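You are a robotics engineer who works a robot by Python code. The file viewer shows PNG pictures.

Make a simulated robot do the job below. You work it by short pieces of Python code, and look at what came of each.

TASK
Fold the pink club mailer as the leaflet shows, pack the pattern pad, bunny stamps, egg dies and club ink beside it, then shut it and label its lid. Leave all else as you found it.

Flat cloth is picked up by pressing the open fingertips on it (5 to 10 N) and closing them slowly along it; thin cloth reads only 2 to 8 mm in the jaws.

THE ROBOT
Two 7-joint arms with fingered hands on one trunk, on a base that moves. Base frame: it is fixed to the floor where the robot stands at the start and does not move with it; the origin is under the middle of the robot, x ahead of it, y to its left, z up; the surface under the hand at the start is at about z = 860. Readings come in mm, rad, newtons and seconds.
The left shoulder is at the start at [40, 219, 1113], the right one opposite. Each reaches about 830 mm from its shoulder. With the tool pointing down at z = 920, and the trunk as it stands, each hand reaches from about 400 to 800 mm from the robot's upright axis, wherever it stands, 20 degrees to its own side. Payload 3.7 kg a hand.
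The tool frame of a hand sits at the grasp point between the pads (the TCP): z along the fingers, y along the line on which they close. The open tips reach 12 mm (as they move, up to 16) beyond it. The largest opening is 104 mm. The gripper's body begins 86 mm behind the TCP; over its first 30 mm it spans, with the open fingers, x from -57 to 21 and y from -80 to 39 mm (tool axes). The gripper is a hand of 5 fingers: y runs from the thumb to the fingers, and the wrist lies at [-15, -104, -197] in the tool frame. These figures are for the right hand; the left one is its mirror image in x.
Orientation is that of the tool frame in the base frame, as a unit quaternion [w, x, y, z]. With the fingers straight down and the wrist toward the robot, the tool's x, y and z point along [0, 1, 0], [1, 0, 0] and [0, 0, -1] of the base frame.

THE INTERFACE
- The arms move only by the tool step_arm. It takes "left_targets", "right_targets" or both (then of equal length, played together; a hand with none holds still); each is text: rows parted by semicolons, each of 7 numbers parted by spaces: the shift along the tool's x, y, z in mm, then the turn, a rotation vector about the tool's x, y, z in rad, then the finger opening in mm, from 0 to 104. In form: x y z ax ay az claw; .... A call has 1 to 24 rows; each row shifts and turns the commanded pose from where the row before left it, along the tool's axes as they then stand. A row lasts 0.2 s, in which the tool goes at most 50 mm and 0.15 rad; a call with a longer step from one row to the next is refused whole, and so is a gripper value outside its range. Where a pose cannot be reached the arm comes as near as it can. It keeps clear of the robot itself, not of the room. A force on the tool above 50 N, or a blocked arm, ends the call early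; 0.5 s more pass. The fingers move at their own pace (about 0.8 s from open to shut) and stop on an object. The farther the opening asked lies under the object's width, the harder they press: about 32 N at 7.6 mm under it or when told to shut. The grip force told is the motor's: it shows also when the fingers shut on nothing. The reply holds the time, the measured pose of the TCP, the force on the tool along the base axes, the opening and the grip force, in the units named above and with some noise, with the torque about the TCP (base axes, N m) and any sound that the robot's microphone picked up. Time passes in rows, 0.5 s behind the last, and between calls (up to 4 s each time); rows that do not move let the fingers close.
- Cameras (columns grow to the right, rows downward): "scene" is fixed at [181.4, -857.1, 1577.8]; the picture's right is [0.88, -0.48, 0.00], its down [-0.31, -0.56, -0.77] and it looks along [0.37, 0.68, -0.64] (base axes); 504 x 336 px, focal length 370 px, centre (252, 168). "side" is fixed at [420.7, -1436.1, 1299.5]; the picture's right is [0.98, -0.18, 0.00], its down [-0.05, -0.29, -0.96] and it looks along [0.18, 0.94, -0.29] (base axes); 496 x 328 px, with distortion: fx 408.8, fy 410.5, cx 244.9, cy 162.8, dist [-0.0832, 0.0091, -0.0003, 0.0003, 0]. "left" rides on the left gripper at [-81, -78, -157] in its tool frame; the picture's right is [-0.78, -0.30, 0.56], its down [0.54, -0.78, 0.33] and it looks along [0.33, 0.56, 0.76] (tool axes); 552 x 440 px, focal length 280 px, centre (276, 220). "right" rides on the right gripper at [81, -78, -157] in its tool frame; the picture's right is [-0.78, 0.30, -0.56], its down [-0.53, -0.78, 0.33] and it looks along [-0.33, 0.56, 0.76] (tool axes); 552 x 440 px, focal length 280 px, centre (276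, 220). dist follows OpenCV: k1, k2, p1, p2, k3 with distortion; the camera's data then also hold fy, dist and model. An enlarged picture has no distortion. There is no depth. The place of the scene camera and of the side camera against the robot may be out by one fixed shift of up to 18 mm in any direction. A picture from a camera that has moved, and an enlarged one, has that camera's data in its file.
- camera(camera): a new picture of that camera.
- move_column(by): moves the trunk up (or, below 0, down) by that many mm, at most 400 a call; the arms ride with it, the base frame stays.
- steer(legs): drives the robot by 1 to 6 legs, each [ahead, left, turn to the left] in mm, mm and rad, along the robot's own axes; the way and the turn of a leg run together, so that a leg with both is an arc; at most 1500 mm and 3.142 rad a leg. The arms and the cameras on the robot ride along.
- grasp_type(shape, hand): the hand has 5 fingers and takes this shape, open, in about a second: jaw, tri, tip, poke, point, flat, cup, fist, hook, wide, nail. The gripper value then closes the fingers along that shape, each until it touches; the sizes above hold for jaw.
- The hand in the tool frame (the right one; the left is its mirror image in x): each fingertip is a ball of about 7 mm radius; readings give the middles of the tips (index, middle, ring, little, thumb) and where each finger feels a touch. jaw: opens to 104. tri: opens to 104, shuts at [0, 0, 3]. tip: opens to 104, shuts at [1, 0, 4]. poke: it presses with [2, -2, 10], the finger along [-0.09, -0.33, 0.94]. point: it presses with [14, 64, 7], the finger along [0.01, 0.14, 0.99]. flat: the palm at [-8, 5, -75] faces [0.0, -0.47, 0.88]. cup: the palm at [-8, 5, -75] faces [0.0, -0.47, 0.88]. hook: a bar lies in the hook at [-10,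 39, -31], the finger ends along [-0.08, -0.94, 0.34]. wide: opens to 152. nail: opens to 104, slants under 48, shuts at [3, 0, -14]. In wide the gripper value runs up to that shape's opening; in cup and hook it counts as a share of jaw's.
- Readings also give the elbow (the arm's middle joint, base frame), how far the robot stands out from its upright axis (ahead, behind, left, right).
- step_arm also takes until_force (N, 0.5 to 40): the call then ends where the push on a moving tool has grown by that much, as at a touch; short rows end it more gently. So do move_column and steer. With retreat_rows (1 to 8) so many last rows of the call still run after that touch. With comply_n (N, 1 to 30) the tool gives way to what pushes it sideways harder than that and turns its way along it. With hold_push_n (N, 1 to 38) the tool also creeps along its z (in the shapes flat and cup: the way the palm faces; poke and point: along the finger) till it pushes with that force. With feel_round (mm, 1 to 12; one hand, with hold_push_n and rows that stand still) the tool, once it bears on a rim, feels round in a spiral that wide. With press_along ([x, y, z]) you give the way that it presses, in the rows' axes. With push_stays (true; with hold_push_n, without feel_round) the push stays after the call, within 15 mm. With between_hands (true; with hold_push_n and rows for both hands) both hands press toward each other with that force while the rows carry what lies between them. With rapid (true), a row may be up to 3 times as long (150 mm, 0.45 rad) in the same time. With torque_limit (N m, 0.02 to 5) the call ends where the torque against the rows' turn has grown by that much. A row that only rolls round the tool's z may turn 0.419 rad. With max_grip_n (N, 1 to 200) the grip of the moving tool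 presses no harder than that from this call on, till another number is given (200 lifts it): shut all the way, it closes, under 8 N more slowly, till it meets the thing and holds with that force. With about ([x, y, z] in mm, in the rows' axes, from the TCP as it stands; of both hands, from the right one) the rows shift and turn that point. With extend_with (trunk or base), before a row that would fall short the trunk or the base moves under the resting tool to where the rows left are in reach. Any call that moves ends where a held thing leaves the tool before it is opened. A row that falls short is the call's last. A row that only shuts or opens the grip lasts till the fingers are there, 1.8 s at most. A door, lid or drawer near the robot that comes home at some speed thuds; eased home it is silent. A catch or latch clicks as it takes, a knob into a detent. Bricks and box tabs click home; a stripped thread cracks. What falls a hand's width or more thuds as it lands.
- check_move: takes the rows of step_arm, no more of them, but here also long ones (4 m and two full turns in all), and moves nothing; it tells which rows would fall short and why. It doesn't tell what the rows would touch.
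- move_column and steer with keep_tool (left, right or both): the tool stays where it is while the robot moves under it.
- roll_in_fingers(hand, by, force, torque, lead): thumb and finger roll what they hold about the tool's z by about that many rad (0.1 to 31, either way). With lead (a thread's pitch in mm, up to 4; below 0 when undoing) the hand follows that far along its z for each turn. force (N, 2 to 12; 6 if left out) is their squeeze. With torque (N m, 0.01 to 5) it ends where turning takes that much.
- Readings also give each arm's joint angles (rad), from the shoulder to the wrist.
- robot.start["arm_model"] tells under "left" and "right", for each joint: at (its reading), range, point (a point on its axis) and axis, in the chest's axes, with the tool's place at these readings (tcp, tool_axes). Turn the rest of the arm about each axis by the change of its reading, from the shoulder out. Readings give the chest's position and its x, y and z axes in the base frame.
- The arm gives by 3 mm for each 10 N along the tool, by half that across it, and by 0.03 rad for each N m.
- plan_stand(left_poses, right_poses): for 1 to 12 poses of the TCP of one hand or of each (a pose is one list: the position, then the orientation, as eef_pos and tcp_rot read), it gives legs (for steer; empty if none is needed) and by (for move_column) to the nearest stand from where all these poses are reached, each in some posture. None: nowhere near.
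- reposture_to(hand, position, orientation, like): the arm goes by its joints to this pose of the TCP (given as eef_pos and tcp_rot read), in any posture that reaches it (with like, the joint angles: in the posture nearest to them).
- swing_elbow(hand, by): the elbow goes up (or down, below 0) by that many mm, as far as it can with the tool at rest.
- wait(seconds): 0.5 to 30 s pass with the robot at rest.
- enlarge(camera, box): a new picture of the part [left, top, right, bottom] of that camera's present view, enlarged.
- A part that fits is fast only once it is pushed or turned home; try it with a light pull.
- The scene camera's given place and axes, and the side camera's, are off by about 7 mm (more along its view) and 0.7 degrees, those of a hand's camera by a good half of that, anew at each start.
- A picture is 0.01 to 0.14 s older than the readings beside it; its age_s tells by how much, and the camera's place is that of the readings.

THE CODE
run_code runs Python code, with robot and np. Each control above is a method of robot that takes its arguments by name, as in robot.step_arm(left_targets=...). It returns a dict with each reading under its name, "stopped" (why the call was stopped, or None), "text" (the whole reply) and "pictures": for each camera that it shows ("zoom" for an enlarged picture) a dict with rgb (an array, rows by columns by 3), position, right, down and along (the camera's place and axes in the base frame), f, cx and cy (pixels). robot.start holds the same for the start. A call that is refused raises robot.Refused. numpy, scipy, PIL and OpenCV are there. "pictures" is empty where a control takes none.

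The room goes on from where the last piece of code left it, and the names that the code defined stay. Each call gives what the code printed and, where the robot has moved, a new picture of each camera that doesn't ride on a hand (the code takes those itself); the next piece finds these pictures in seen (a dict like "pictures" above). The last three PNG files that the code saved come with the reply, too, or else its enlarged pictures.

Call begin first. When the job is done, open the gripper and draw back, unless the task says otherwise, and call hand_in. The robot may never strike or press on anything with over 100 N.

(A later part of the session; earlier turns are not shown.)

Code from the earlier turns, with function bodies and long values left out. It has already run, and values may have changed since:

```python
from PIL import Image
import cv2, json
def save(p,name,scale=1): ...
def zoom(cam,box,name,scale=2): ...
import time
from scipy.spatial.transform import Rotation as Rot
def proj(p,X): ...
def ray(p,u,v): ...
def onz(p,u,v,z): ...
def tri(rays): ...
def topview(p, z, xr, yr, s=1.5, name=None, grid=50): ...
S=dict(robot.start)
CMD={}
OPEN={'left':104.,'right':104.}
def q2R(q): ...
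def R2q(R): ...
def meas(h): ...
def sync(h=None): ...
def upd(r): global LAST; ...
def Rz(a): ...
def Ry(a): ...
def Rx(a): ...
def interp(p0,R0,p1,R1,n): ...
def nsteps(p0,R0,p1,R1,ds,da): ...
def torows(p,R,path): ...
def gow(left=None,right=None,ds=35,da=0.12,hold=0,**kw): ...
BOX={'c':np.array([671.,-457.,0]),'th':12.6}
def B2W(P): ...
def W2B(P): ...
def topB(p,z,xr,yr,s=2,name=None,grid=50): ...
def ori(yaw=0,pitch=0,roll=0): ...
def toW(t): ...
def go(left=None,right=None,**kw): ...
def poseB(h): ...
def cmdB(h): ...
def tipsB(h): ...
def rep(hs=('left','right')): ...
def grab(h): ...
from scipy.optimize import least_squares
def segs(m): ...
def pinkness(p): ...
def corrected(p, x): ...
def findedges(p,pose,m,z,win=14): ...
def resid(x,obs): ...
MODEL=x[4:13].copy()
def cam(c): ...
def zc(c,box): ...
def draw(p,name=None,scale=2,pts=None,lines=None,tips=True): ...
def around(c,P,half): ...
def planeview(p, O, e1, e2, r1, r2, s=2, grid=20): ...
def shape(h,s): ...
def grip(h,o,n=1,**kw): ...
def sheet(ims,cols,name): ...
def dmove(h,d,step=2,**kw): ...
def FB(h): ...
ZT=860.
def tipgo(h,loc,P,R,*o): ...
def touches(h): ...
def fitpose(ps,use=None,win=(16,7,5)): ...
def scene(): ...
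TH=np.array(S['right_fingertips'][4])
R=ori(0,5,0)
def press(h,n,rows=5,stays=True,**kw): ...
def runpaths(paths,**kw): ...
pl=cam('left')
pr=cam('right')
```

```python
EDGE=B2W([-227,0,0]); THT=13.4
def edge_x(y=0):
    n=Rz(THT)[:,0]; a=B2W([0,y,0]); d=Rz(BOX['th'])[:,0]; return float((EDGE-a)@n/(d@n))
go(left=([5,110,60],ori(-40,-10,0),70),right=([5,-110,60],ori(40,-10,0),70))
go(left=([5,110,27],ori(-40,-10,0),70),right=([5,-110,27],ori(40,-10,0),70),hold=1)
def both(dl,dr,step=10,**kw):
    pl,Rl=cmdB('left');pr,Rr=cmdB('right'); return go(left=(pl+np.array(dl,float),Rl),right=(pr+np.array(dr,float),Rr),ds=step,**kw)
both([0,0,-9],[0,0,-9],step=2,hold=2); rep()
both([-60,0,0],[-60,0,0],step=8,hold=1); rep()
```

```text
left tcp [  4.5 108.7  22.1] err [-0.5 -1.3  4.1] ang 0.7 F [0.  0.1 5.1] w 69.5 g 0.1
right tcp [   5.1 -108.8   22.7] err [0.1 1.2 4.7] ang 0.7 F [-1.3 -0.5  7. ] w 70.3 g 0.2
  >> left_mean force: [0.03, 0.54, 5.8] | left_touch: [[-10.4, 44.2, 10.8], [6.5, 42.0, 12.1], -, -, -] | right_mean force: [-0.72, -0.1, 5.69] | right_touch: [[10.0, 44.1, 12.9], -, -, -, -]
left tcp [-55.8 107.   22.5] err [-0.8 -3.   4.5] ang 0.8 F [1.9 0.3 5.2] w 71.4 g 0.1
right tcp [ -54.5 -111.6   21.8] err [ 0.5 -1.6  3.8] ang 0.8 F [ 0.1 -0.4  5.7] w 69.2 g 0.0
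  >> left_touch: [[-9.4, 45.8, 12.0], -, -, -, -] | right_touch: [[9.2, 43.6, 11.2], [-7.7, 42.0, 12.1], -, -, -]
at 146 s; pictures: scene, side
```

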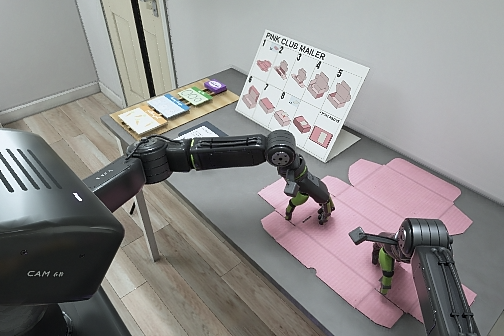

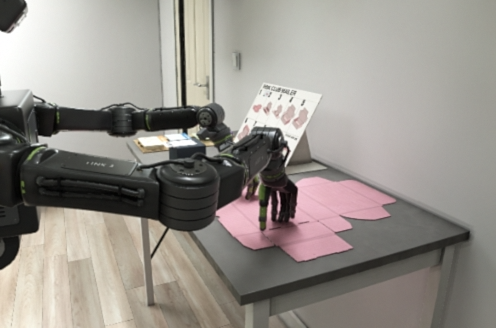

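```python
both([0,0,50],[0,0,50],step=15)
shape('left','flat'); shape('right','flat')
FL={h:np.array(S[h+'_fingertips']) for h in ('left','right')}; print(FL)
def pair(P,yaw,pitch=0,roll=0,loc=None,o=None):
    # mirror pair; P for the left hand
    out={}
    for h,s in (('left',1),('right',-1)):
        l=np.array(loc[h] if isinstance(loc,dict) else [loc[0]*s,loc[1],loc[2]],float)
        out[h]=tipgo(h,l,[P[0],P[1]*s,P[2]],ori(yaw*s,pitch,roll*s),*([o] if o is not None else []))
    return out
MID=[10,104,-16]
go(**pair([40,70,40],-30,loc=MID)); go(**pair([40,70,14],-30,loc=MID),hold=1)
go(**pair([40,70,4],-30,loc=MID),ds=2,hold=2); rep(); print(tipsB('left'),tipsB('right'))
both([-50,0,0],[-50,0,0],step=8,hold=1); rep()
```

```text
{'left': array([[-11.6,  95.5, -23.6],
       [ 11.6, 105.7, -19.9],
       [ 33.5,  97.6, -24. ],
       [ 53.9,  73. , -32.5],
       [-41.3,  56.9, -47. ]]), 'right': array([[ 10.5,  93.7, -23. ],
       [-11.1, 100.7, -12.6],
       [-31.8,  95.2, -22.3],
       [-54.3,  72.9, -32.1],
       [ 47.4,  52.3, -46.1]])}
left tcp [-56.1 113.1 -12.5] err [-1.  -0.3 -0.5] ang 0.3 F [-2.  -0.2  1.2] w 0.0 g 0.1
right tcp [ -55.7 -114.6  -11. ] err [-0.6 -1.2  1. ] ang 0.2 F [ 0.2 -0.   0.9] w 0.1 g 0.1
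  >> left_mean force: [-0.69, -0.16, 1.55] | left_touch: [-, [10.3, 107.3, -15.4], -, -, -] | right_mean force: [-0.3, 0.08, 1.05] | right_touch: [-, [-11.2, 107.6, -13.0], -, -, -]
[[ 20.8  55.4  11.6]
 [ 41.4  68.7   7.8]
 [ 45.1  93.5  12.1]
 [ 34.8 124.7  20.8]
 [-27.6  49.   34.8]] [[  21.7  -56.    13.7]
 [  42.5  -70.9    8.1]
 [  45.4  -92.9   12.7]
 [  36.3 -123.8   24.2]
 [ -27.2  -52.2   35.8]]
left tcp [-107.1  111.5  -10.7] err [-2.  -1.8  1.3] ang 0.3 F [-1.   0.   1.4] w 0.0 g 0.0
right tcp [-106.6 -116.4  -12.1] err [-1.6 -3.  -0.1] ang 0.2 F [-0.2  0.6  0.1] w 0.1 g 0.0
  >> left_touch: [-, [10.0, 106.1, -14.0], -, -, -]
at 156 s; pictures: scene, side
```

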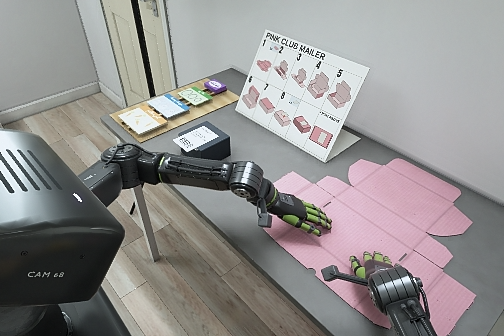

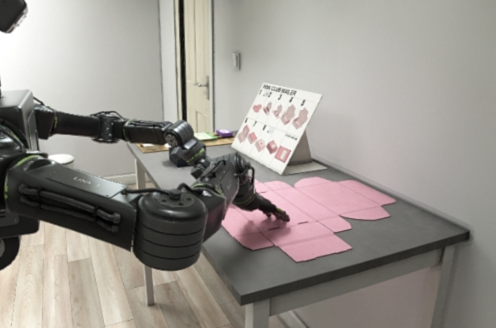

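```python
MID=[11,106,-20]
both([0,0,15],[0,0,15],step=15)
go(**pair([50,70,22],-30,8,loc=MID),hold=1)
go(**pair([50,70,3],-30,8,loc=MID),ds=3,hold=2); rep()
both([0,0,-4],[0,0,-4],step=2,hold=2); rep(); print(tipsB('left'),tipsB('right'))
both([-40,0,0],[-40,0,0],step=8,hold=2); rep()
```

```text
left tcp [-44.5 111.1 -30.4] err [-0.5 -0.5  1.2] ang 0.5 F [-0.8 -0.4  3.5] w 0.0 g 0.1
right tcp [ -45.2 -112.   -29.5] err [-1.2 -0.4  2.1] ang 0.7 F [-0.2 -0.3  3.6] w 0.1 g 0.0
  >> left_mean force: [-1.44, -0.14, 3.1] | left_touch: [[-11.8, 96.3, -19.9], -, [33.6, 97.6, -19.0], -, -] | right_mean force: [0.59, 0.19, 2.68] | right_touch: [[12.0, 95.9, -19.0], [-11.7, 105.7, -17.5], [-31.9, 97.1, -18.3], -, -]
left tcp [-44.9 110.  -31.1] err [-0.9 -1.5  4.5] ang 1.4 F [ 0.6 -1.3  5. ] w 0.0 g 0.1
right tcp [ -44.1 -113.5  -31.3] err [-0.1 -1.9  4.3] ang 1.3 F [-1.9 -0.3  6.4] w 0.1 g 0.1
  >> left_mean force: [0.91, 0.07, 6.37] | left_touch: [[-12.5, 95.2, -19.2], [12.0, 106.2, -17.5], [31.8, 97.0, -19.2], -, -] | right_mean force: [-1.72, -0.71, 5.96] | right_touch: [[11.9, 96.0, -19.1], [-10.3, 108.5, -17.1], -, -, -]
[[ 27.6  54.3   9.9]
 [ 49.2  68.8   7.4]
 [ 51.3  91.6  10.3]
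 [ 41.2 124.4  14.7]
 [-23.5  50.5  24.5]] [[  30.   -56.9    9.2]
 [  50.5  -70.4    7.2]
 [  54.6  -94.6   12.4]
 [  42.2 -126.    15.5]
 [ -22.8  -55.3   23.8]]
left tcp [-83.8 108.8 -30.9] err [ 0.2 -2.8  4.7] ang 1.7 F [0.4 0.6 7.1] w 0.0 g 0.0
right tcp [ -81.9 -112.2  -30.7] err [ 2.1 -0.6  4.9] ang 1.3 F [ 3.2 -1.3  7. ] w 96.0 g 0.1
  >> left_mean force: [1.29, 0.82, 6.96] | left_touch: [[-11.8, 95.4, -17.9], [11.3, 106.9, -15.9], [32.9, 95.5, -18.4], -, -] | right_mean force: [2.64, 0.18, 6.61] | right_touch: [[11.5, 95.7, -17.9], [-10.0, 106.7, -16.6], [-33.1, 96.2, -17.7], -, -]
at 163 s; pictures: scene, side
```

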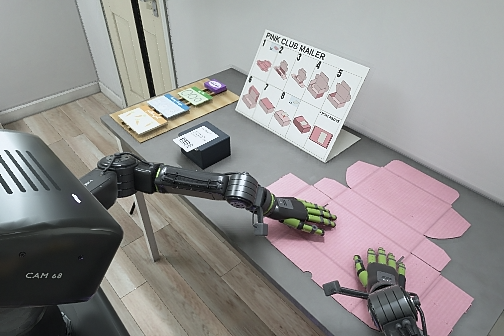

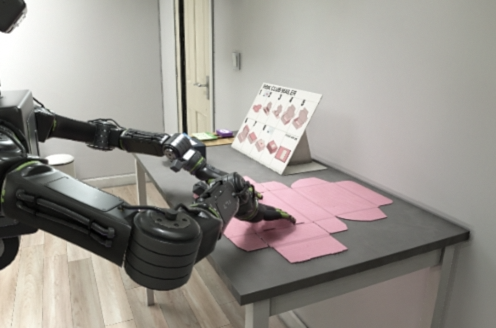

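```python
both([0,0,70],[0,0,70],step=15)
fitpose([scene()],win=(25,12,6,5)); print('edge',edge_x())
shape('left','point'); shape('right','point'); print(S['left_fingertips'],S['right_fingertips'])
PT=[-14,65,-1]
go(**pair([100,228,70],0,0,loc=PT)); rep()
```

```text
pose [664.05, -444.71, 13.23] n 86 rms 0.19
edge -210.61124211639097
[[-13.3, 62.8, 0.0], [9.1, -8.2, -58.1], [25.5, -8.9, -63.0], [36.5, -8.9, -67.2], [-17.1, 30.9, -26.8]] [[14.3, 66.6, -0.9], [-9.4, -8.2, -52.6], [-25.0, -10.4, -59.5], [-37.7, -10.2, -61.6], [18.3, 33.9, -27.9]]
left tcp [ 33.6 242.7  69.2] err [-1.4  0.7  0.2] ang 0.3 F [-0.4 -0.4  0.1] w 0.0 g 0.0
right tcp [  33.2 -242.3   68.6] err [-1.8 -0.3 -0.4] ang 0.3 F [0.2 0.3 0.5] w 0.0 g 0.0
at 168 s; pictures: scene, side, 199_zoom.png
```

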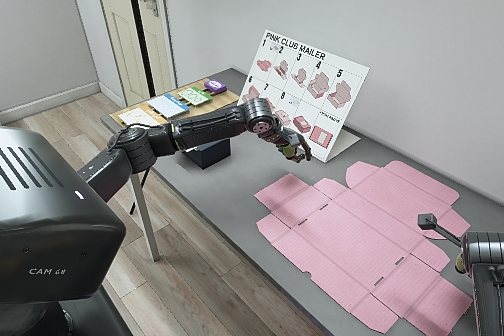

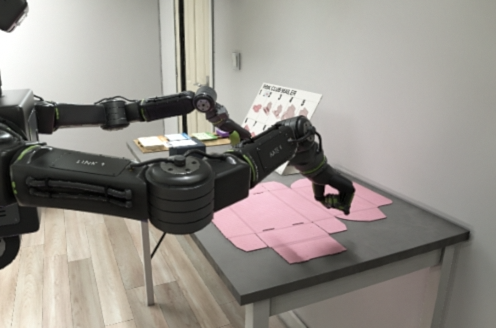

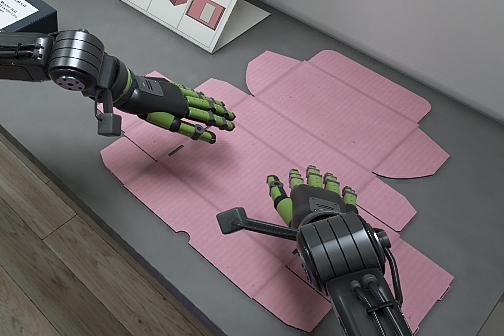

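```python
go(**pair([95,228,14],0,0,loc=PT),hold=1)
for h in ('left','right'):
    dmove(h,[0,0,-12],step=1,until_force=2)
both([0,0,-1],[0,0,-1],hold=2); rep(); print(tipsB('left')[0],tipsB('right')[0])
both([-60,0,0],[-60,0,0],step=8,hold=2); rep()
```

```text
left tcp [ 28.8 240.9   5.1] err [-0.4  0.5  0.1] ang 0.0 F [ 0.3 -0.2  0.6] w 96.3 g 0.1
right tcp [  28.7 -241.8    5.1] err [0.4 0.4 0.8] ang 0.1 F [-1.1 -0.6  2.8] w 0.0 g 0.0
  >> left_mean force: [-0.15, -0.09, 1.11] | left_touch: [[-14.2, 63.0, 5.5], -, -, -, -] | right_mean force: [-0.15, -0.14, 2.44] | right_touch: [[12.4, 63.4, 5.5], -, -, -, -]
[ 91.9 227.    6.6] [  91.9 -228.3    4.9]
left tcp [-33.2 240.7   5.5] err [-2.4  0.3  0.5] ang 0.2 F [ 0.  -0.3  1.5] w 0.4 g 0.1
right tcp [ -32.4 -242.6    4.7] err [-0.7 -0.4  0.4] ang 0.1 F [1.9 0.6 2.6] w 0.0 g 0.1
  >> left_mean force: [1.01, 0.34, 1.86] | left_touch: [[-13.9, 62.6, 5.1], -, -, -, -] | right_mean force: [1.02, 0.42, 2.48] | right_touch: [[13.8, 62.1, 5.3], -, -, -, -]
at 178 s; pictures: scene, side
```

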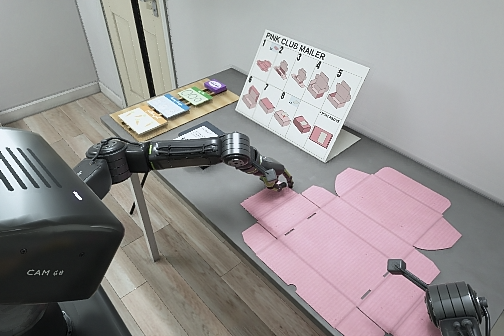

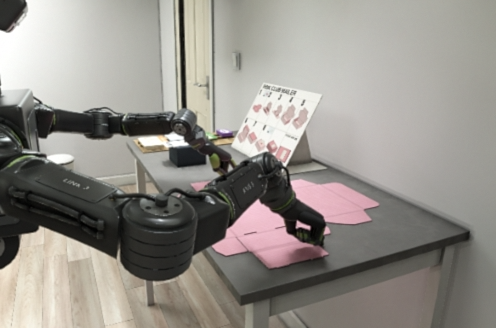

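```python
both([-108,0,0],[-108,0,0],step=8,hold=1); rep()
both([6,0,0],[6,0,0],step=6); both([0,0,110],[0,0,110],step=25)
BOX['c']=BOX['c']+Rz(BOX['th'])@np.array([-157,0,0])
upd(robot.steer(legs=[[-50,0,0]])); sync()
go(left=([-30,170,130],ori(-25,0,0)),right=([-30,-170,130],ori(25,0,0)))
pl=cam('left'); pr=cam('right')
fitpose([pl,pr]); print('edge',edge_x(), 'robot',W2B(np.r_[S['robot x, y, heading'][:2],0]))
draw(pl,'a.png');draw(pr,'b.png')
```

```text
left tcp [-140.5  240.5    4.8] err [-1.7  0.  -0.2] ang 0.4 F [ 1.2 -0.7  3.2] w 95.8 g 0.1
right tcp [-141.3 -243.6    6.1] err [-1.6 -1.4  1.8] ang 0.1 F [0.6 0.6 2.4] w 0.0 g 0.1
  >> left_touch: [[-13.4, 62.3, 4.9], -, -, -, -] | right_touch: [[13.9, 62.2, 5.1], -, -, -, -]
pose [511.37, -481.58, 13.36] n 83 rms 0.28
edge -53.55028452304721 robot [-520.3    4.6 -860. ]
at 187 s; pictures: scene, side, a.png, b.png
```

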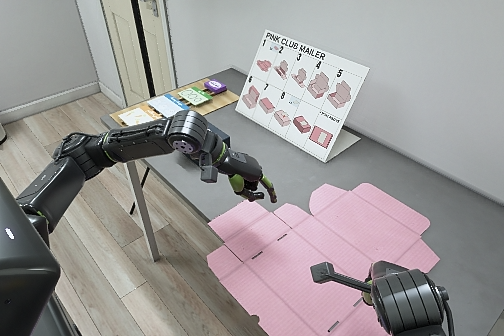

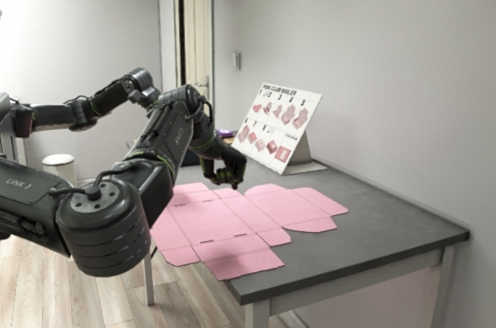

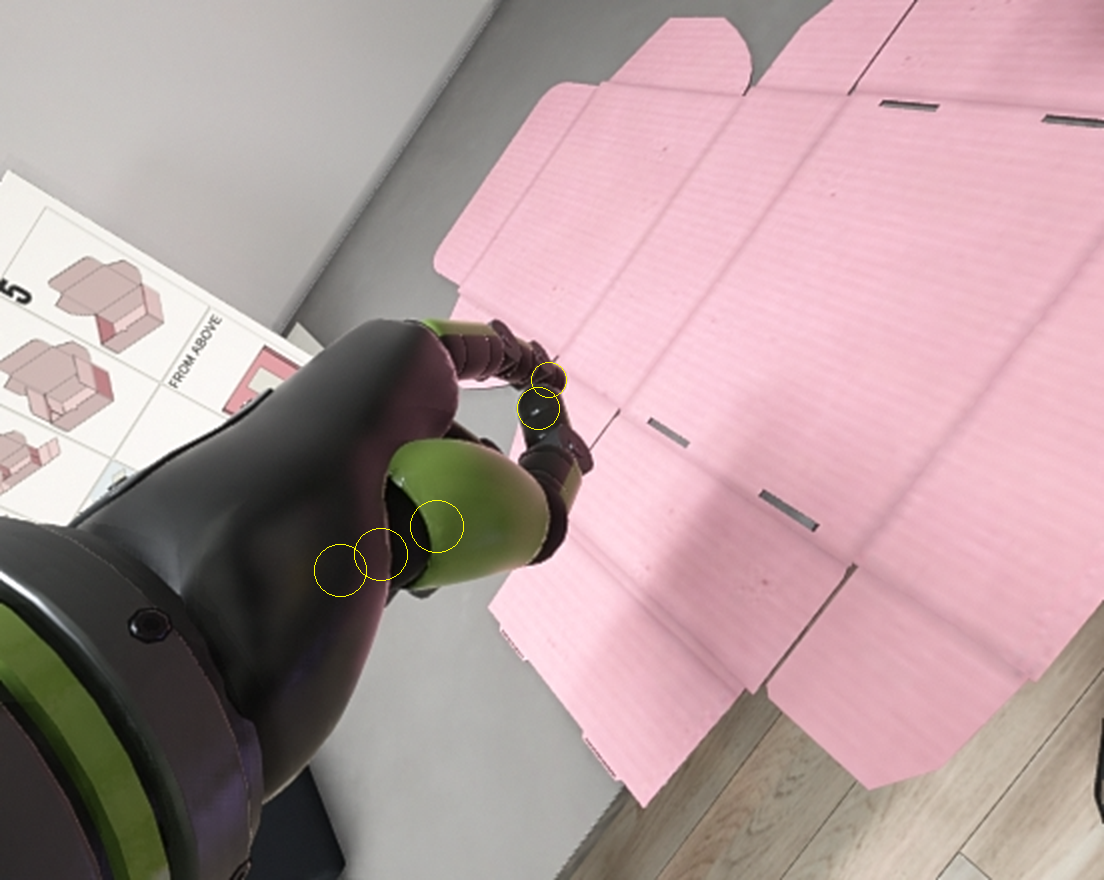

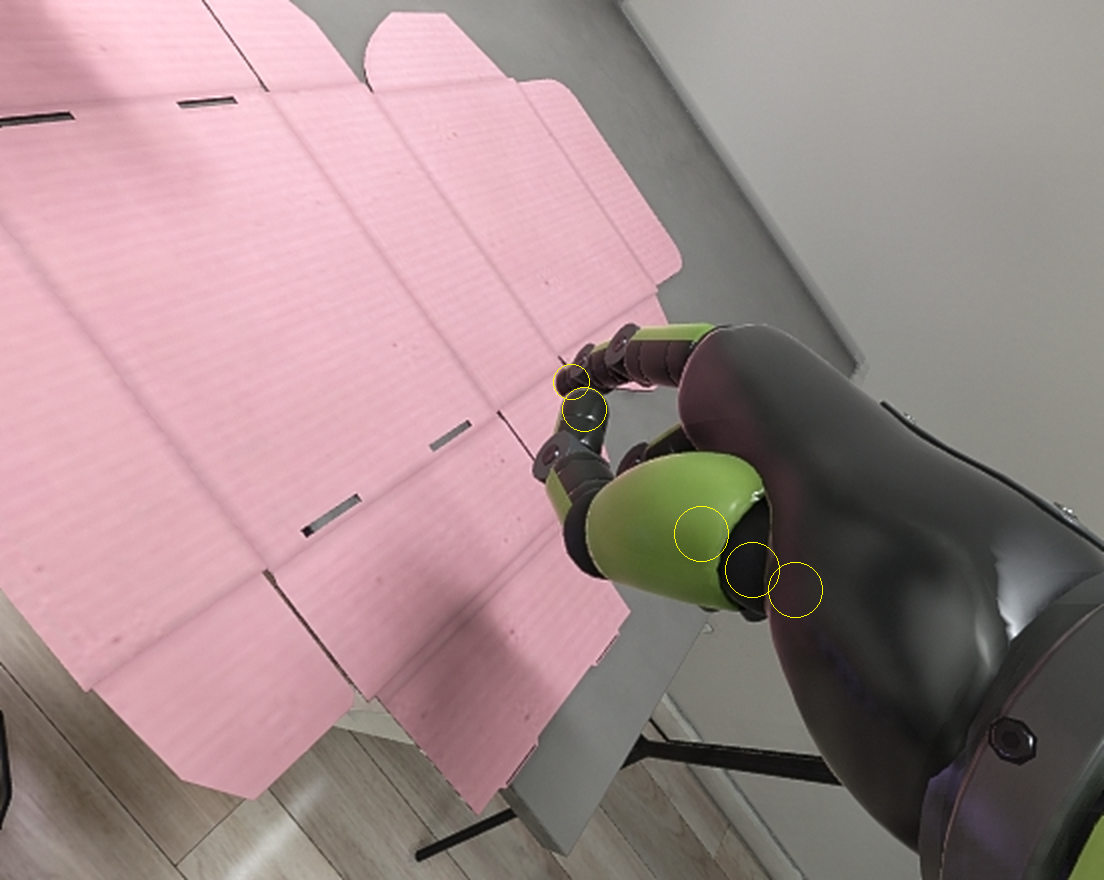

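```python
def mir(P,sx=1,sy=1): return [(sx*a,sy*b) for a,b in P]
EAR=[(81.5,118),(81.5,187),(86,191.4),(133,191.4),(146,166),(149,118)]
DUST=[(154,110),(157,125),(168,141),(190,158),(220,174),(275,174),(296,110)]
PAN={'floor':(None,None,None,[(-79,-120.5),(79,-120.5),(79,120.5),(-79,120.5)]),
 'front':('floor',(-79,0),(-1,0),[(-79,-118),(-151,-118),(-151,118),(-79,118)]),
 'back':('floor',(79,0),(1,0),[(79,-118),(152,-118),(152,118),(79,118)]),
 'lid':('back',(152,0),(1,0),[(152,-110),(303,-110),(303,110),(152,110)]),
 'tuck':('lid',(303,0),(1,0),[(303,-105.4),(354,-105.4),(365,-101),(370,-89),(370,89),(365,101),(354,105.4),(303,105.4)])}
for s,n in ((1,'L'),(-1,'R')):
    PAN['ef'+n]=('front',(0,118*s),(0,s),mir(EAR,-1,s)); PAN['eb'+n]=('back',(0,118*s),(0,s),mir(EAR,1,s))
    PAN['dust'+n]=('lid',(0,110*s),(0,s),mir(DUST,1,s))
    PAN['side'+n]=('floor',(0,120.5*s),(0,s),mir([(-79.5,120.5),(79.5,120.5),(79.5,195),(-79.5,195)],1,s))
    PAN['rim'+n]=('side'+n,(0,195*s),(0,s),mir([(-75.5,195),(75.5,195),(75.5,201),(-75.5,201)],1,s))
    PAN['in'+n]=('rim'+n,(0,201*s),(0,s),mir([(-75.5,201),(75.5,201),(72,272.2),(-72,272.2)],1,s))
ANG={k:0. for k in PAN}
def frames(A):
    F={}
    for k,(par,h,d,poly) in PAN.items():
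        if par is None: F[k]=(np.eye(3),np.zeros(3)); continue
        ax=np.cross([d[0],d[1],0],[0,0,1.]); R=Rot.from_rotvec(ax*np.radians(A[k])).as_matrix(); h3=np.array([h[0],h[1],1.5])
        Rp,tp=F[par]; F[k]=(Rp@R,Rp@(h3-R@h3)+tp)
    return F
def panpt(k,P,A=None):
    R,t=frames(A or ANG)[k]; return np.array(P,float)@R.T+t
def wire(A=None,only=None):
    F=frames(A or ANG); out=[]
    for k,(par,h,d,poly) in PAN.items():
        if only and k not in only: continue
        P=np.array([(a,b,1.5) for a,b in poly+[poly[0]]]); out.append(P@F[k][0].T+F[k][1])
    return out
go(left=tipgo('left',[-14,63,0],[45,40,40],ori(-70,0,0)))
go(left=tipgo('left',[-14,63,0],[45,40,12],ori(-70,0,0)),hold=1)
press('left',12); rep('left')
shape('right','nail'); grip('right',46,2); TH=np.array(S['right_fingertips'][4]); print(TH)
R=ori(10,20,0)
go(right=tipgo('right',TH,[-175,-50,60],R)); go(right=tipgo('right',TH,[-175,-50,-12],R),ds=15); go(right=tipgo('right',TH,[-141,-50,-12],R),ds=10,hold=1); rep()
draw(cam('left'),'a.png',lines=wire()); draw(cam('right'),'b.png',lines=wire())
```

```text
left tcp [ 37.5 104.2   5.8] err [0. 0. 0.] ang 0.0 F [-1.5  3.7 11.6] w 0.3 g 0.0
  >> left_mean force: [-1.27, 2.65, 8.06] | left_still pressing with: 12 | left_touch: [[-15.7, 66.0, 4.9], -, -, -, -] | right_mean force: [0.12, 0.04, 0.03]
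[  1.5 -30.9 -13.5]
left tcp [ 38.8 101.4   6.2] err [ 1.3 -2.9  0.4] ang 0.3 F [ 0.1 -0.5 11.7] w 96.0 g 0.1
right tcp [-107.5  -46.8  -13.6] err [ 0.1 -1.2  0.5] ang 0.7 F [-3.8  0.5  5.4] w 44.9 g 0.1
  >> left_still pressing with: 12 | left_touch: [[-16.3, 66.1, 4.6], -, -, -, -] | right_touch: [[5.4, 26.1, -6.8], -, -, -, [1.2, -30.7, -23.6]]
at 199 s; pictures: scene, side, a.png, b.png
```

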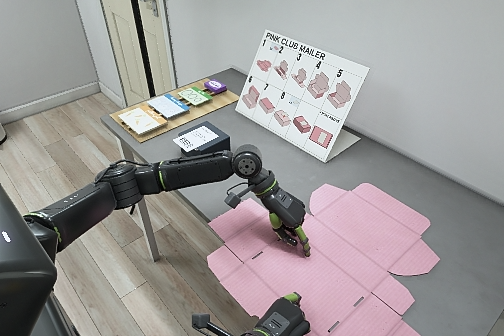

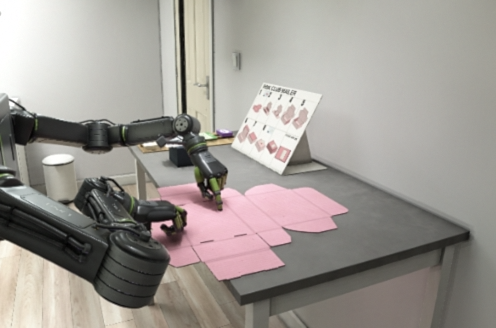

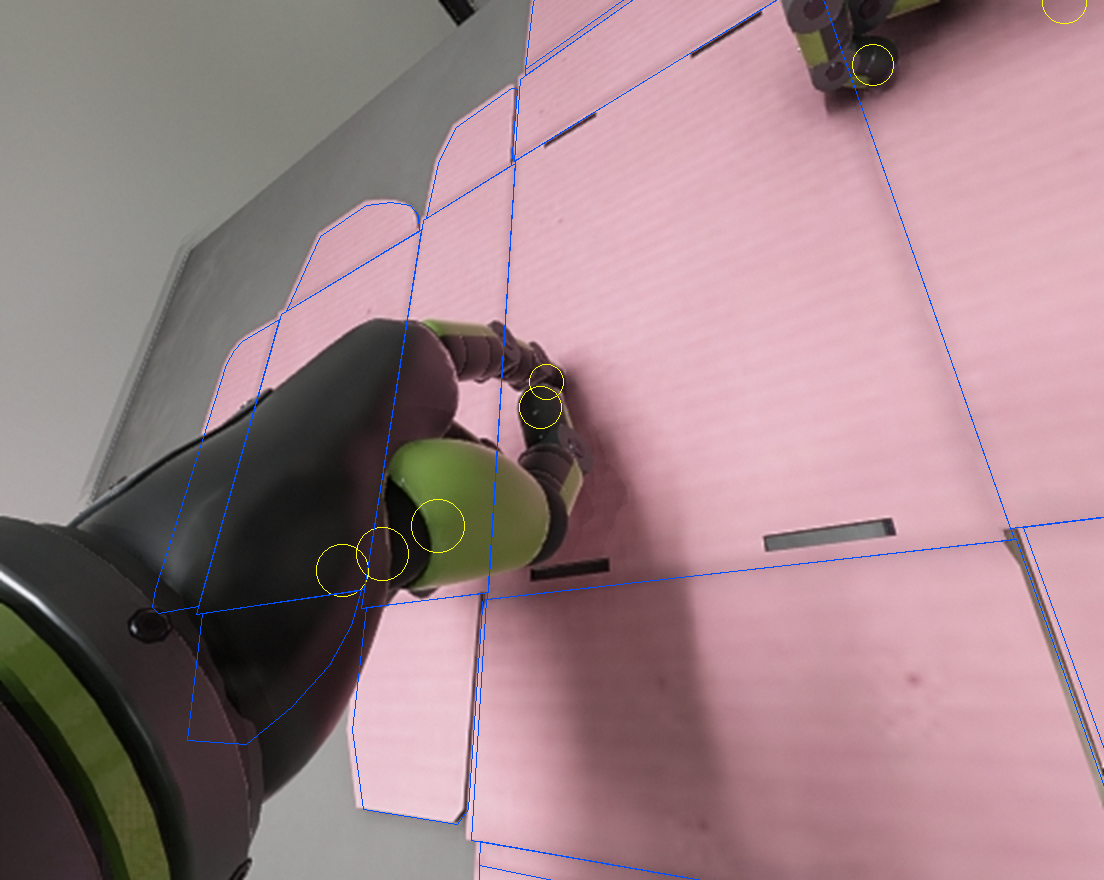

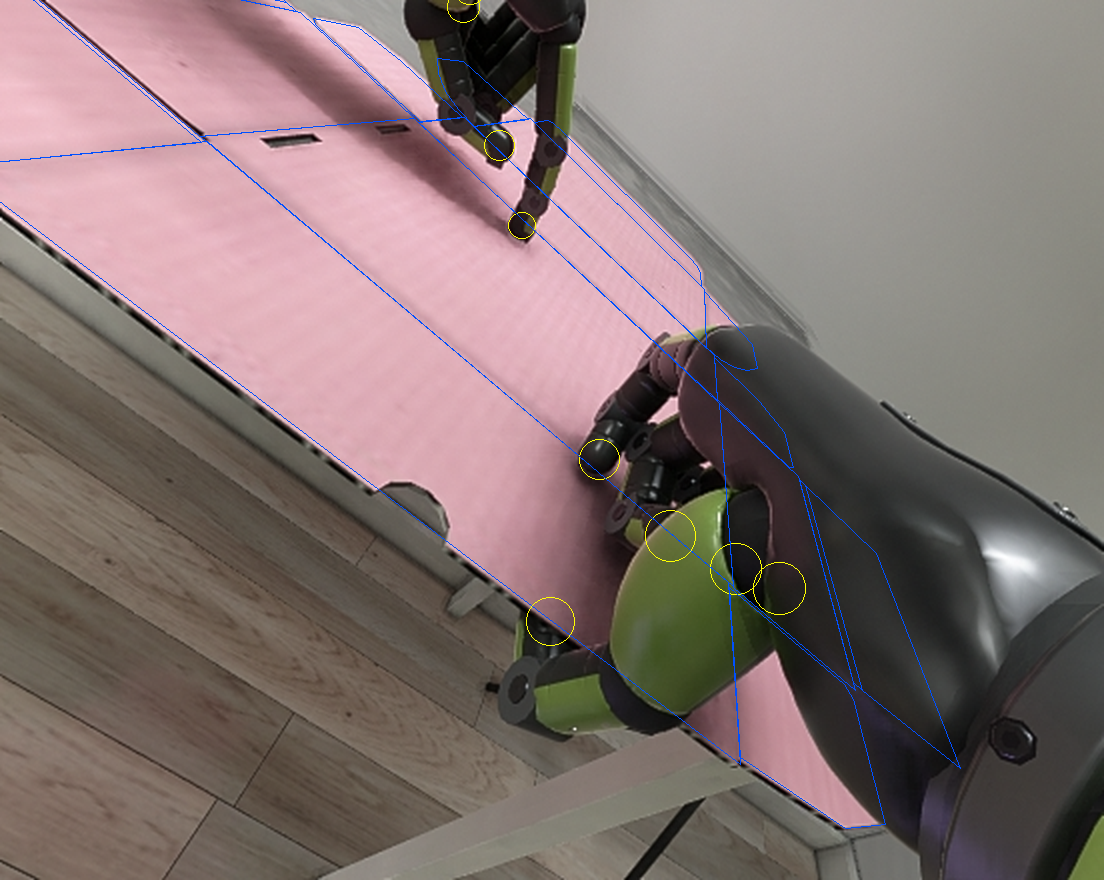

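```python
def MF(h):
    k=h+'_mean force'; return Rz(BOX['th']).T@np.array(LAST.get(k,S[h+'_contact_force']))
def pathB(hs,hold=0,**kw):
    # hs: {hand:[(pB,RB[,o])...]} one row each
    paths={}
    for h,L in hs.items():
        pp=[]
        for t in L:
            w=toW(t); pp.append((w[0],w[1],w[2] if len(w)>2 else OPEN[h]))
        paths[h]=pp+[pp[-1]]*hold
    return runpaths(paths,**kw)
def fr(phi,y=-50,r=62,off=10.5):
    c,s=np.cos(np.radians(phi)),np.sin(np.radians(phi)); return np.array([-79-r*c-off*s,y,1.5+r*s-off*c])
R=ori(10,20,0); last=0
for phi in (15,30,50,70,90):
    pathB({'right':[tipgo('right',TH,fr(a),R) for a in np.linspace(last,phi,4)[1:]]},hold=4); last=phi
    print(phi,MF('right').round(2).tolist(),LAST.get('right_touch'),MF('left'))
ANG['front']=90; draw(cam('left'),'a.png',lines=wire())
pathB({'right':[tipgo('right',TH,fr(a),R) for a in np.linspace(90,20,10)[1:]]},hold=2); rep()
draw(cam('left'),'b.png',lines=wire()); draw(zc('side',[110,150,290,290]),'c.png')
```

```text
15 [-0.13, -0.37, -2.3] [None, None, None, None, [0.0, -27.8, -19.9]] [ 0.1 -0.8 12.6]
30 [-1.22, -0.65, -2.85] [None, None, None, None, [1.3, -26.9, -20.2]] [ 0.4 -0.4 13. ]
50 [-4.6, -0.96, -2.42] [None, None, None, None, [0.3, -26.7, -18.5]] [ 1.8  0.1 13.2]
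70 [-8.44, -2.61, -0.96] [None, None, None, None, [-3.9, -40.9, -36.3]] [ 7.4 -0.3 12.7]
90 [-9.55, -2.23, -0.47] [None, None, None, None, [-0.1, -25.6, -16.2]] [ 9.6 -0.4 12.5]
left tcp [ 38.2 102.6   6.4] err [ 0.6 -1.6  0.6] ang 0.8 F [-4.7  0.1 11. ] w 96.3 g 0.1
right tcp [-106.1  -44.7    9.3] err [ 1.4  0.9 -1.4] ang 0.2 F [-0.6 -0.4 -0.3] w 45.6 g 0.1
  >> left_mean force: [-2.64, -0.52, 10.75] | left_still pressing with: 12 | left_touch: [[-15.3, 65.1, 6.3], -, -, -, -] | right_mean force: [0.13, 0.28, -0.26]
at 210 s; pictures: scene, side, a.png, b.png, c.png
```

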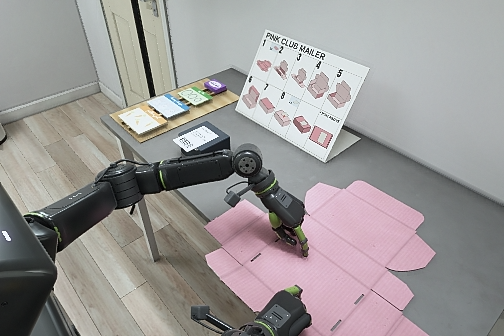

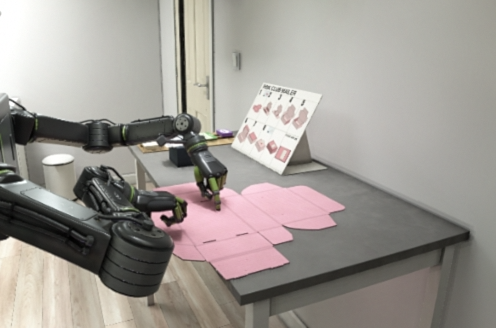

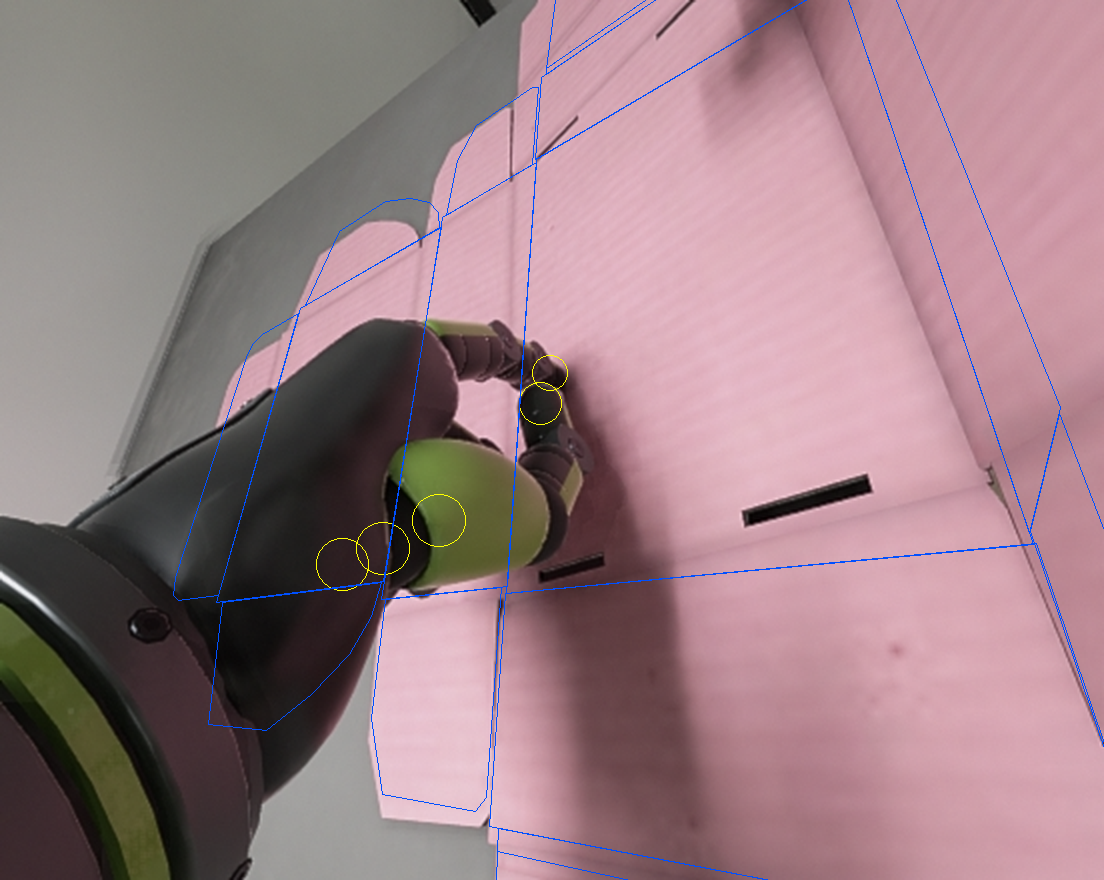

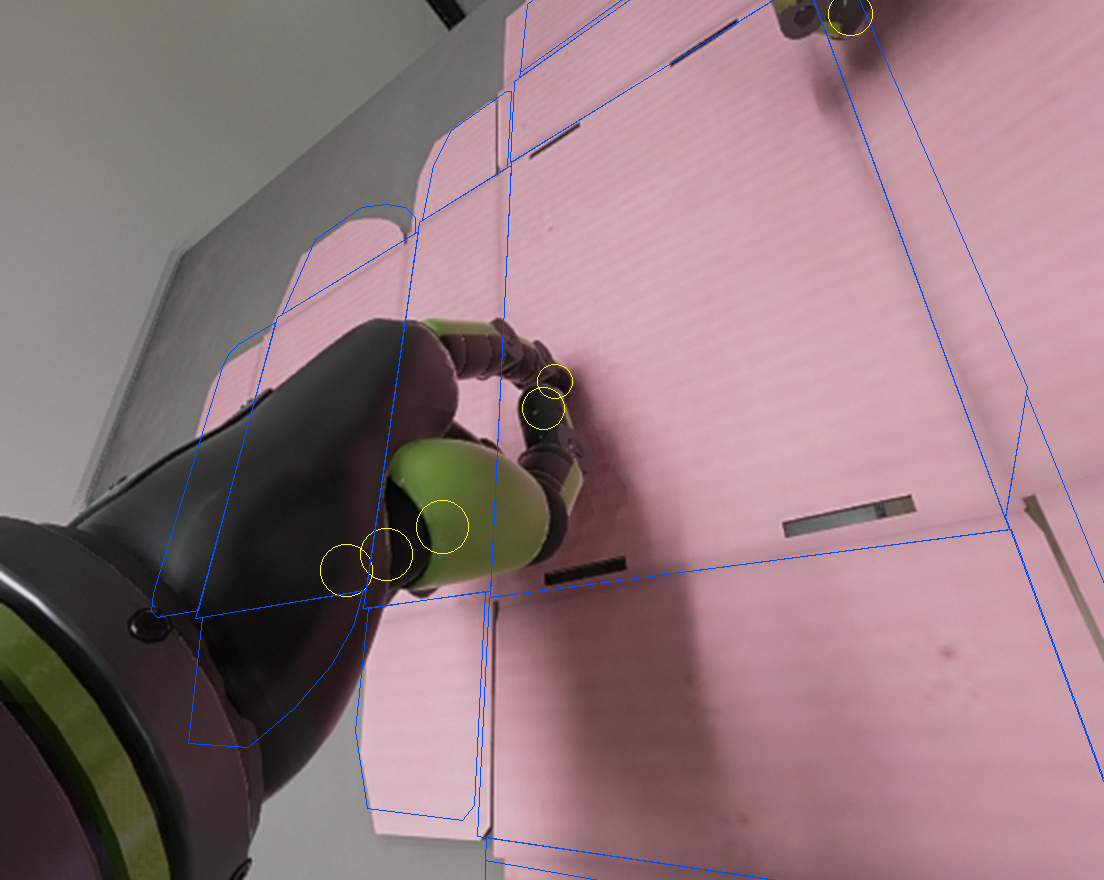

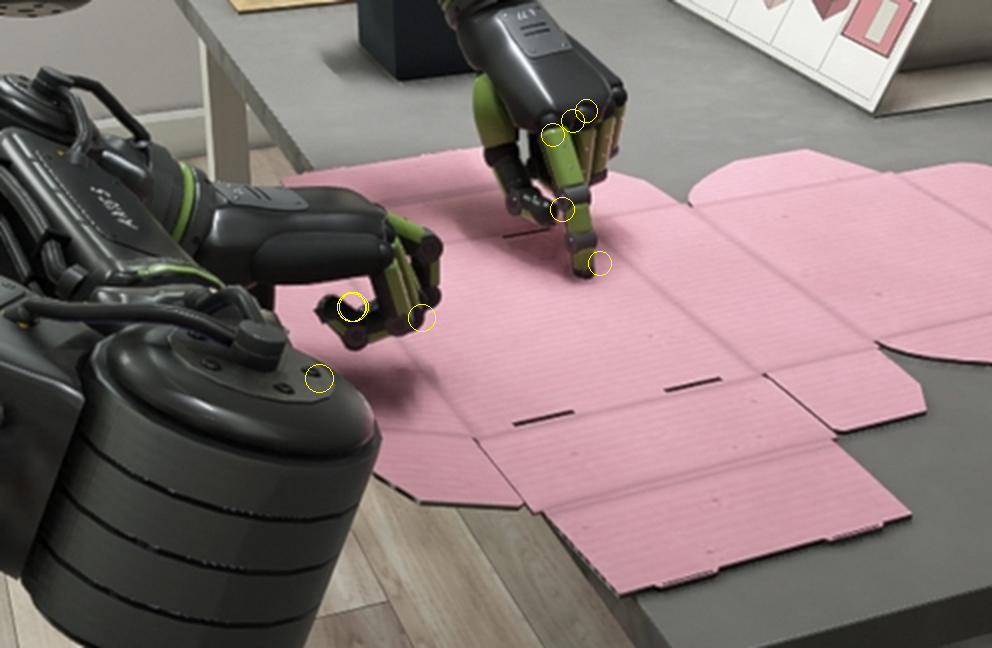

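```python
from PIL import ImageOps
A_=Image.open('a.png').crop((700,0,1104,880)); B_=Image.open('b.png').crop((700,0,1104,880))
sheet([ImageOps.autocontrast(A_,cutoff=2),ImageOps.autocontrast(B_,cutoff=2)],2,'d.png')
pr=cam('right'); draw(pr,'e.png',lines=wire(dict(ANG,front=15)))
print(LAST['text'])
```

```text
t: 210.4
left_eef_pos: [524.8, -372.9, 866.4]
left_tcp_rot: [0.014, 0.959, 0.283, 0.001]
left_contact_force: [-4.6, -1.0, 11.0]
left_mean force: [-2.64, -0.52, 10.75]
left_still pressing with: 12
left_moment: [-0.67, -0.19, -0.25]
left_gripper_width: 96.3
left_grasp_force: 0.1
left_shape: point
left_fingertips: [[-14.5, 61.0, -0.5], [9.1, -8.2, -58.1], [25.5, -8.9, -63.0], [36.5, -8.9, -67.2], [-17.1, 30.9, -26.8]]
left_touch: [[-15.3, 65.1, 6.3], -, -, -, -]
left_joint angles: [1.164, 0.574, -1.052, 1.363, 1.539, -1.196, -0.592]
left_elbow: [208.3, -164.5, 1014.5]
right_eef_pos: [418.5, -549.6, 869.3]
right_tcp_rot: [0.097, 0.542, 0.822, 0.145]
right_contact_force: [-0.5, -0.5, -0.3]
right_mean force: [0.13, 0.28, -0.26]
right_moment: [-0.02, -0.02, -0.01]
right_gripper_width: 45.6
right_grasp_force: 0.1
right_shape: nail
right_fingertips: [[0.8, 29.4, -13.0], [-9.4, -3.3, -46.8], [-26.0, -6.6, -56.3], [-36.6, -8.2, -62.3], [1.1, -30.9, -15.2]]
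right_joint angles: [1.168, 0.59, -1.574, 2.361, 0.173, -1.618, 1.506]
right_elbow: [369.5, -907.4, 1005.4]
right joints allow a turn about the tool's z of: [0.524, -1.396]
trunk travel left (down, up): [-350.0, 121.0]
robot x, y, heading: [4.0, -597.3, 0.22]
stands out: [626.0, 374.0, 456.0, 439.0]
chest position: [1.8, -599.1, 1112.1]
chest axes: [[0.9756, 0.2196, -0.0003], [-0.2196, 0.9756, -0.0002], [0.0003, 0.0003, 1.0]]
at 210 s; pictures: d.png, e.png
```

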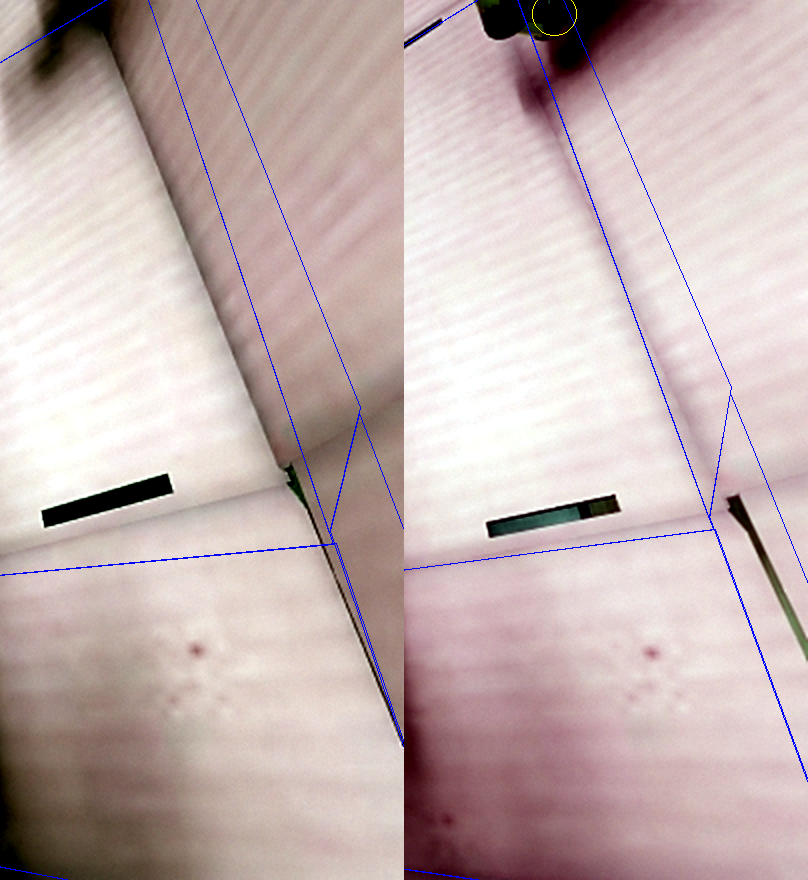

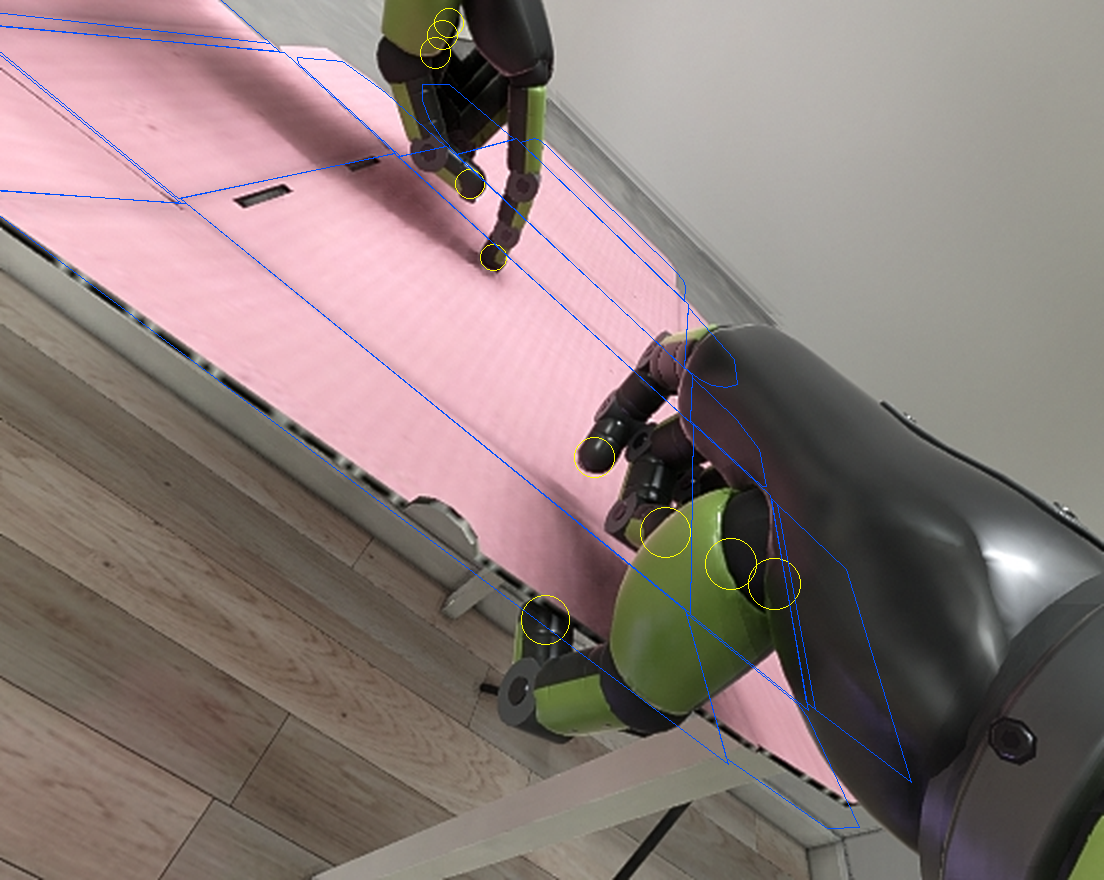

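```python
def pk2(p):
    a=np.array(p['rgb']).astype(float); pk=(a[...,0]+a[...,2])/2-a[...,1]; g=a.mean(-1)
    robotm=(g<72)|(pk<-12)
    return pk,g,robotm
HINGE_EDGES={}
def outer_edges(k):
    par,h,d,poly=PAN[k]; out=[]; n=len(poly); c=np.mean(poly,0)
    for i in range(n):
        a=np.array(poly[i],float);b=np.array(poly[(i+1)%n],float); out.append((a,b))
    return out
def worldpoly(pose,A,tilt=(0,0,0)):
    F=frames(A); R=Rz(pose[2])@Ry(tilt[0])@Rx(tilt[1]); c=np.array([pose[0],pose[1],ZT+0.8+tilt[2]]); out={}
    for k in PAN:
        P=np.array([(a,b,1.5) for a,b in PAN[k][3]]); out[k]=(P@F[k][0].T+F[k][1])@R.T+c
    return out
def clipnear(W,p,zn=15):
    z=(W-p['position'])@p['along']
    if z.min()>zn: return W
    o=[]
    for i in range(len(W)):
        j=(i+1)%len(W)
        if z[i]>zn: o.append(W[i])
        if (z[i]>zn)!=(z[j]>zn): o.append(W[i]+(W[j]-W[i])*(zn-z[i])/(z[j]-z[i]))
    return np.array(o)
def silh(p,polys):
    H,W=p['rgb'].shape[:2]; m=np.zeros((H,W),np.uint8)
    for P in polys.values():
        P=clipnear(P,p)
        if len(P)<3: continue
        uv=np.clip(proj(p,P)-.5,-20000,20000); cv2.fillPoly(m,[np.round(uv*16).astype(np.int32)],255,cv2.LINE_AA,4)
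    return m/255.
def fit(ps,free,pose_free=True,steps=(8,4,2,1,0.5),verbose=True,tiltfree=False,apply=True):
    data=[]
    for p in ps:
        pk,g,rb=pk2(p); data.append((np.clip((pk-8)/10,0,1),~cv2.dilate(rb.astype(np.uint8),np.ones((3,3),np.uint8)).astype(bool)))
    names=(['x','y','th'] if pose_free else [])+(['tp','tr','tz'] if tiltfree else [])+list(free)
    v=dict(ANG,x=BOX['c'][0],y=BOX['c'][1],th=BOX['th'],tp=0,tr=0,tz=0); sc={'x':1,'y':1,'th':.3,'tp':.4,'tr':.3,'tz':.7}
    def cost(v):
        W=worldpoly((v['x'],v['y'],v['th']),v,(v['tp'],v['tr'],v['tz'])); return sum(float((np.abs(silh(p,W)-m)*w).sum()) for p,(m,w) in zip(ps,data))
    best=cost(v)
    for st in steps:
        for it in range(8):
            imp=False
            for n in names:
                for sg in (1,-1):
                    moved=False
                    while True:
                        w=dict(v); w[n]+=sg*st*sc.get(n,1.5); c=cost(w)
                        if c<best-0.5: v,best,imp,moved=w,c,True,True
                        else: break
                    if moved: break
            if not imp: break
    if apply:
        BOX['c']=np.array([v['x'],v['y'],0]); BOX['th']=v['th']
        for k in free: ANG[k]=v[k]
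    if verbose: print('fit',{n:round(float(v[n]),1) for n in names},'cost %.0f'%best)
    return v
dmove('right',[-35,0,10],step=15); dmove('right',[0,0,110],step=30); dmove('left',[0,0,70],step=15)
go(left=([-60,170,140],ori(-25,0,0)),right=([-80,-170,140],ori(25,0,0)))
ANG['front']=15; BOX['th']+=5
pl=cam('left'); pr=cam('right'); ps=scene(); t0=time.time()
fit([pl,pr,ps],['front']); print(time.time()-t0, edge_x(120),edge_x(-120))
draw(pl,'a.png',lines=wire()); draw(pr,'b.png',lines=wire())
```

```text
STOPPED: None ['right hand out of reach, approached as far as the arm can: row 2 (row 2: joint 4 at its end (1 is at the shoulder); short by 10.0 mm and 0.0 rad)']
fit {'x': 511.9, 'y': -480.6, 'th': 16.3, 'front': 18.0} cost 5719
1.2755639553070068 -48.34792546355945 -60.32392962255832
at 216 s; pictures: scene, side, a.png, b.png
```

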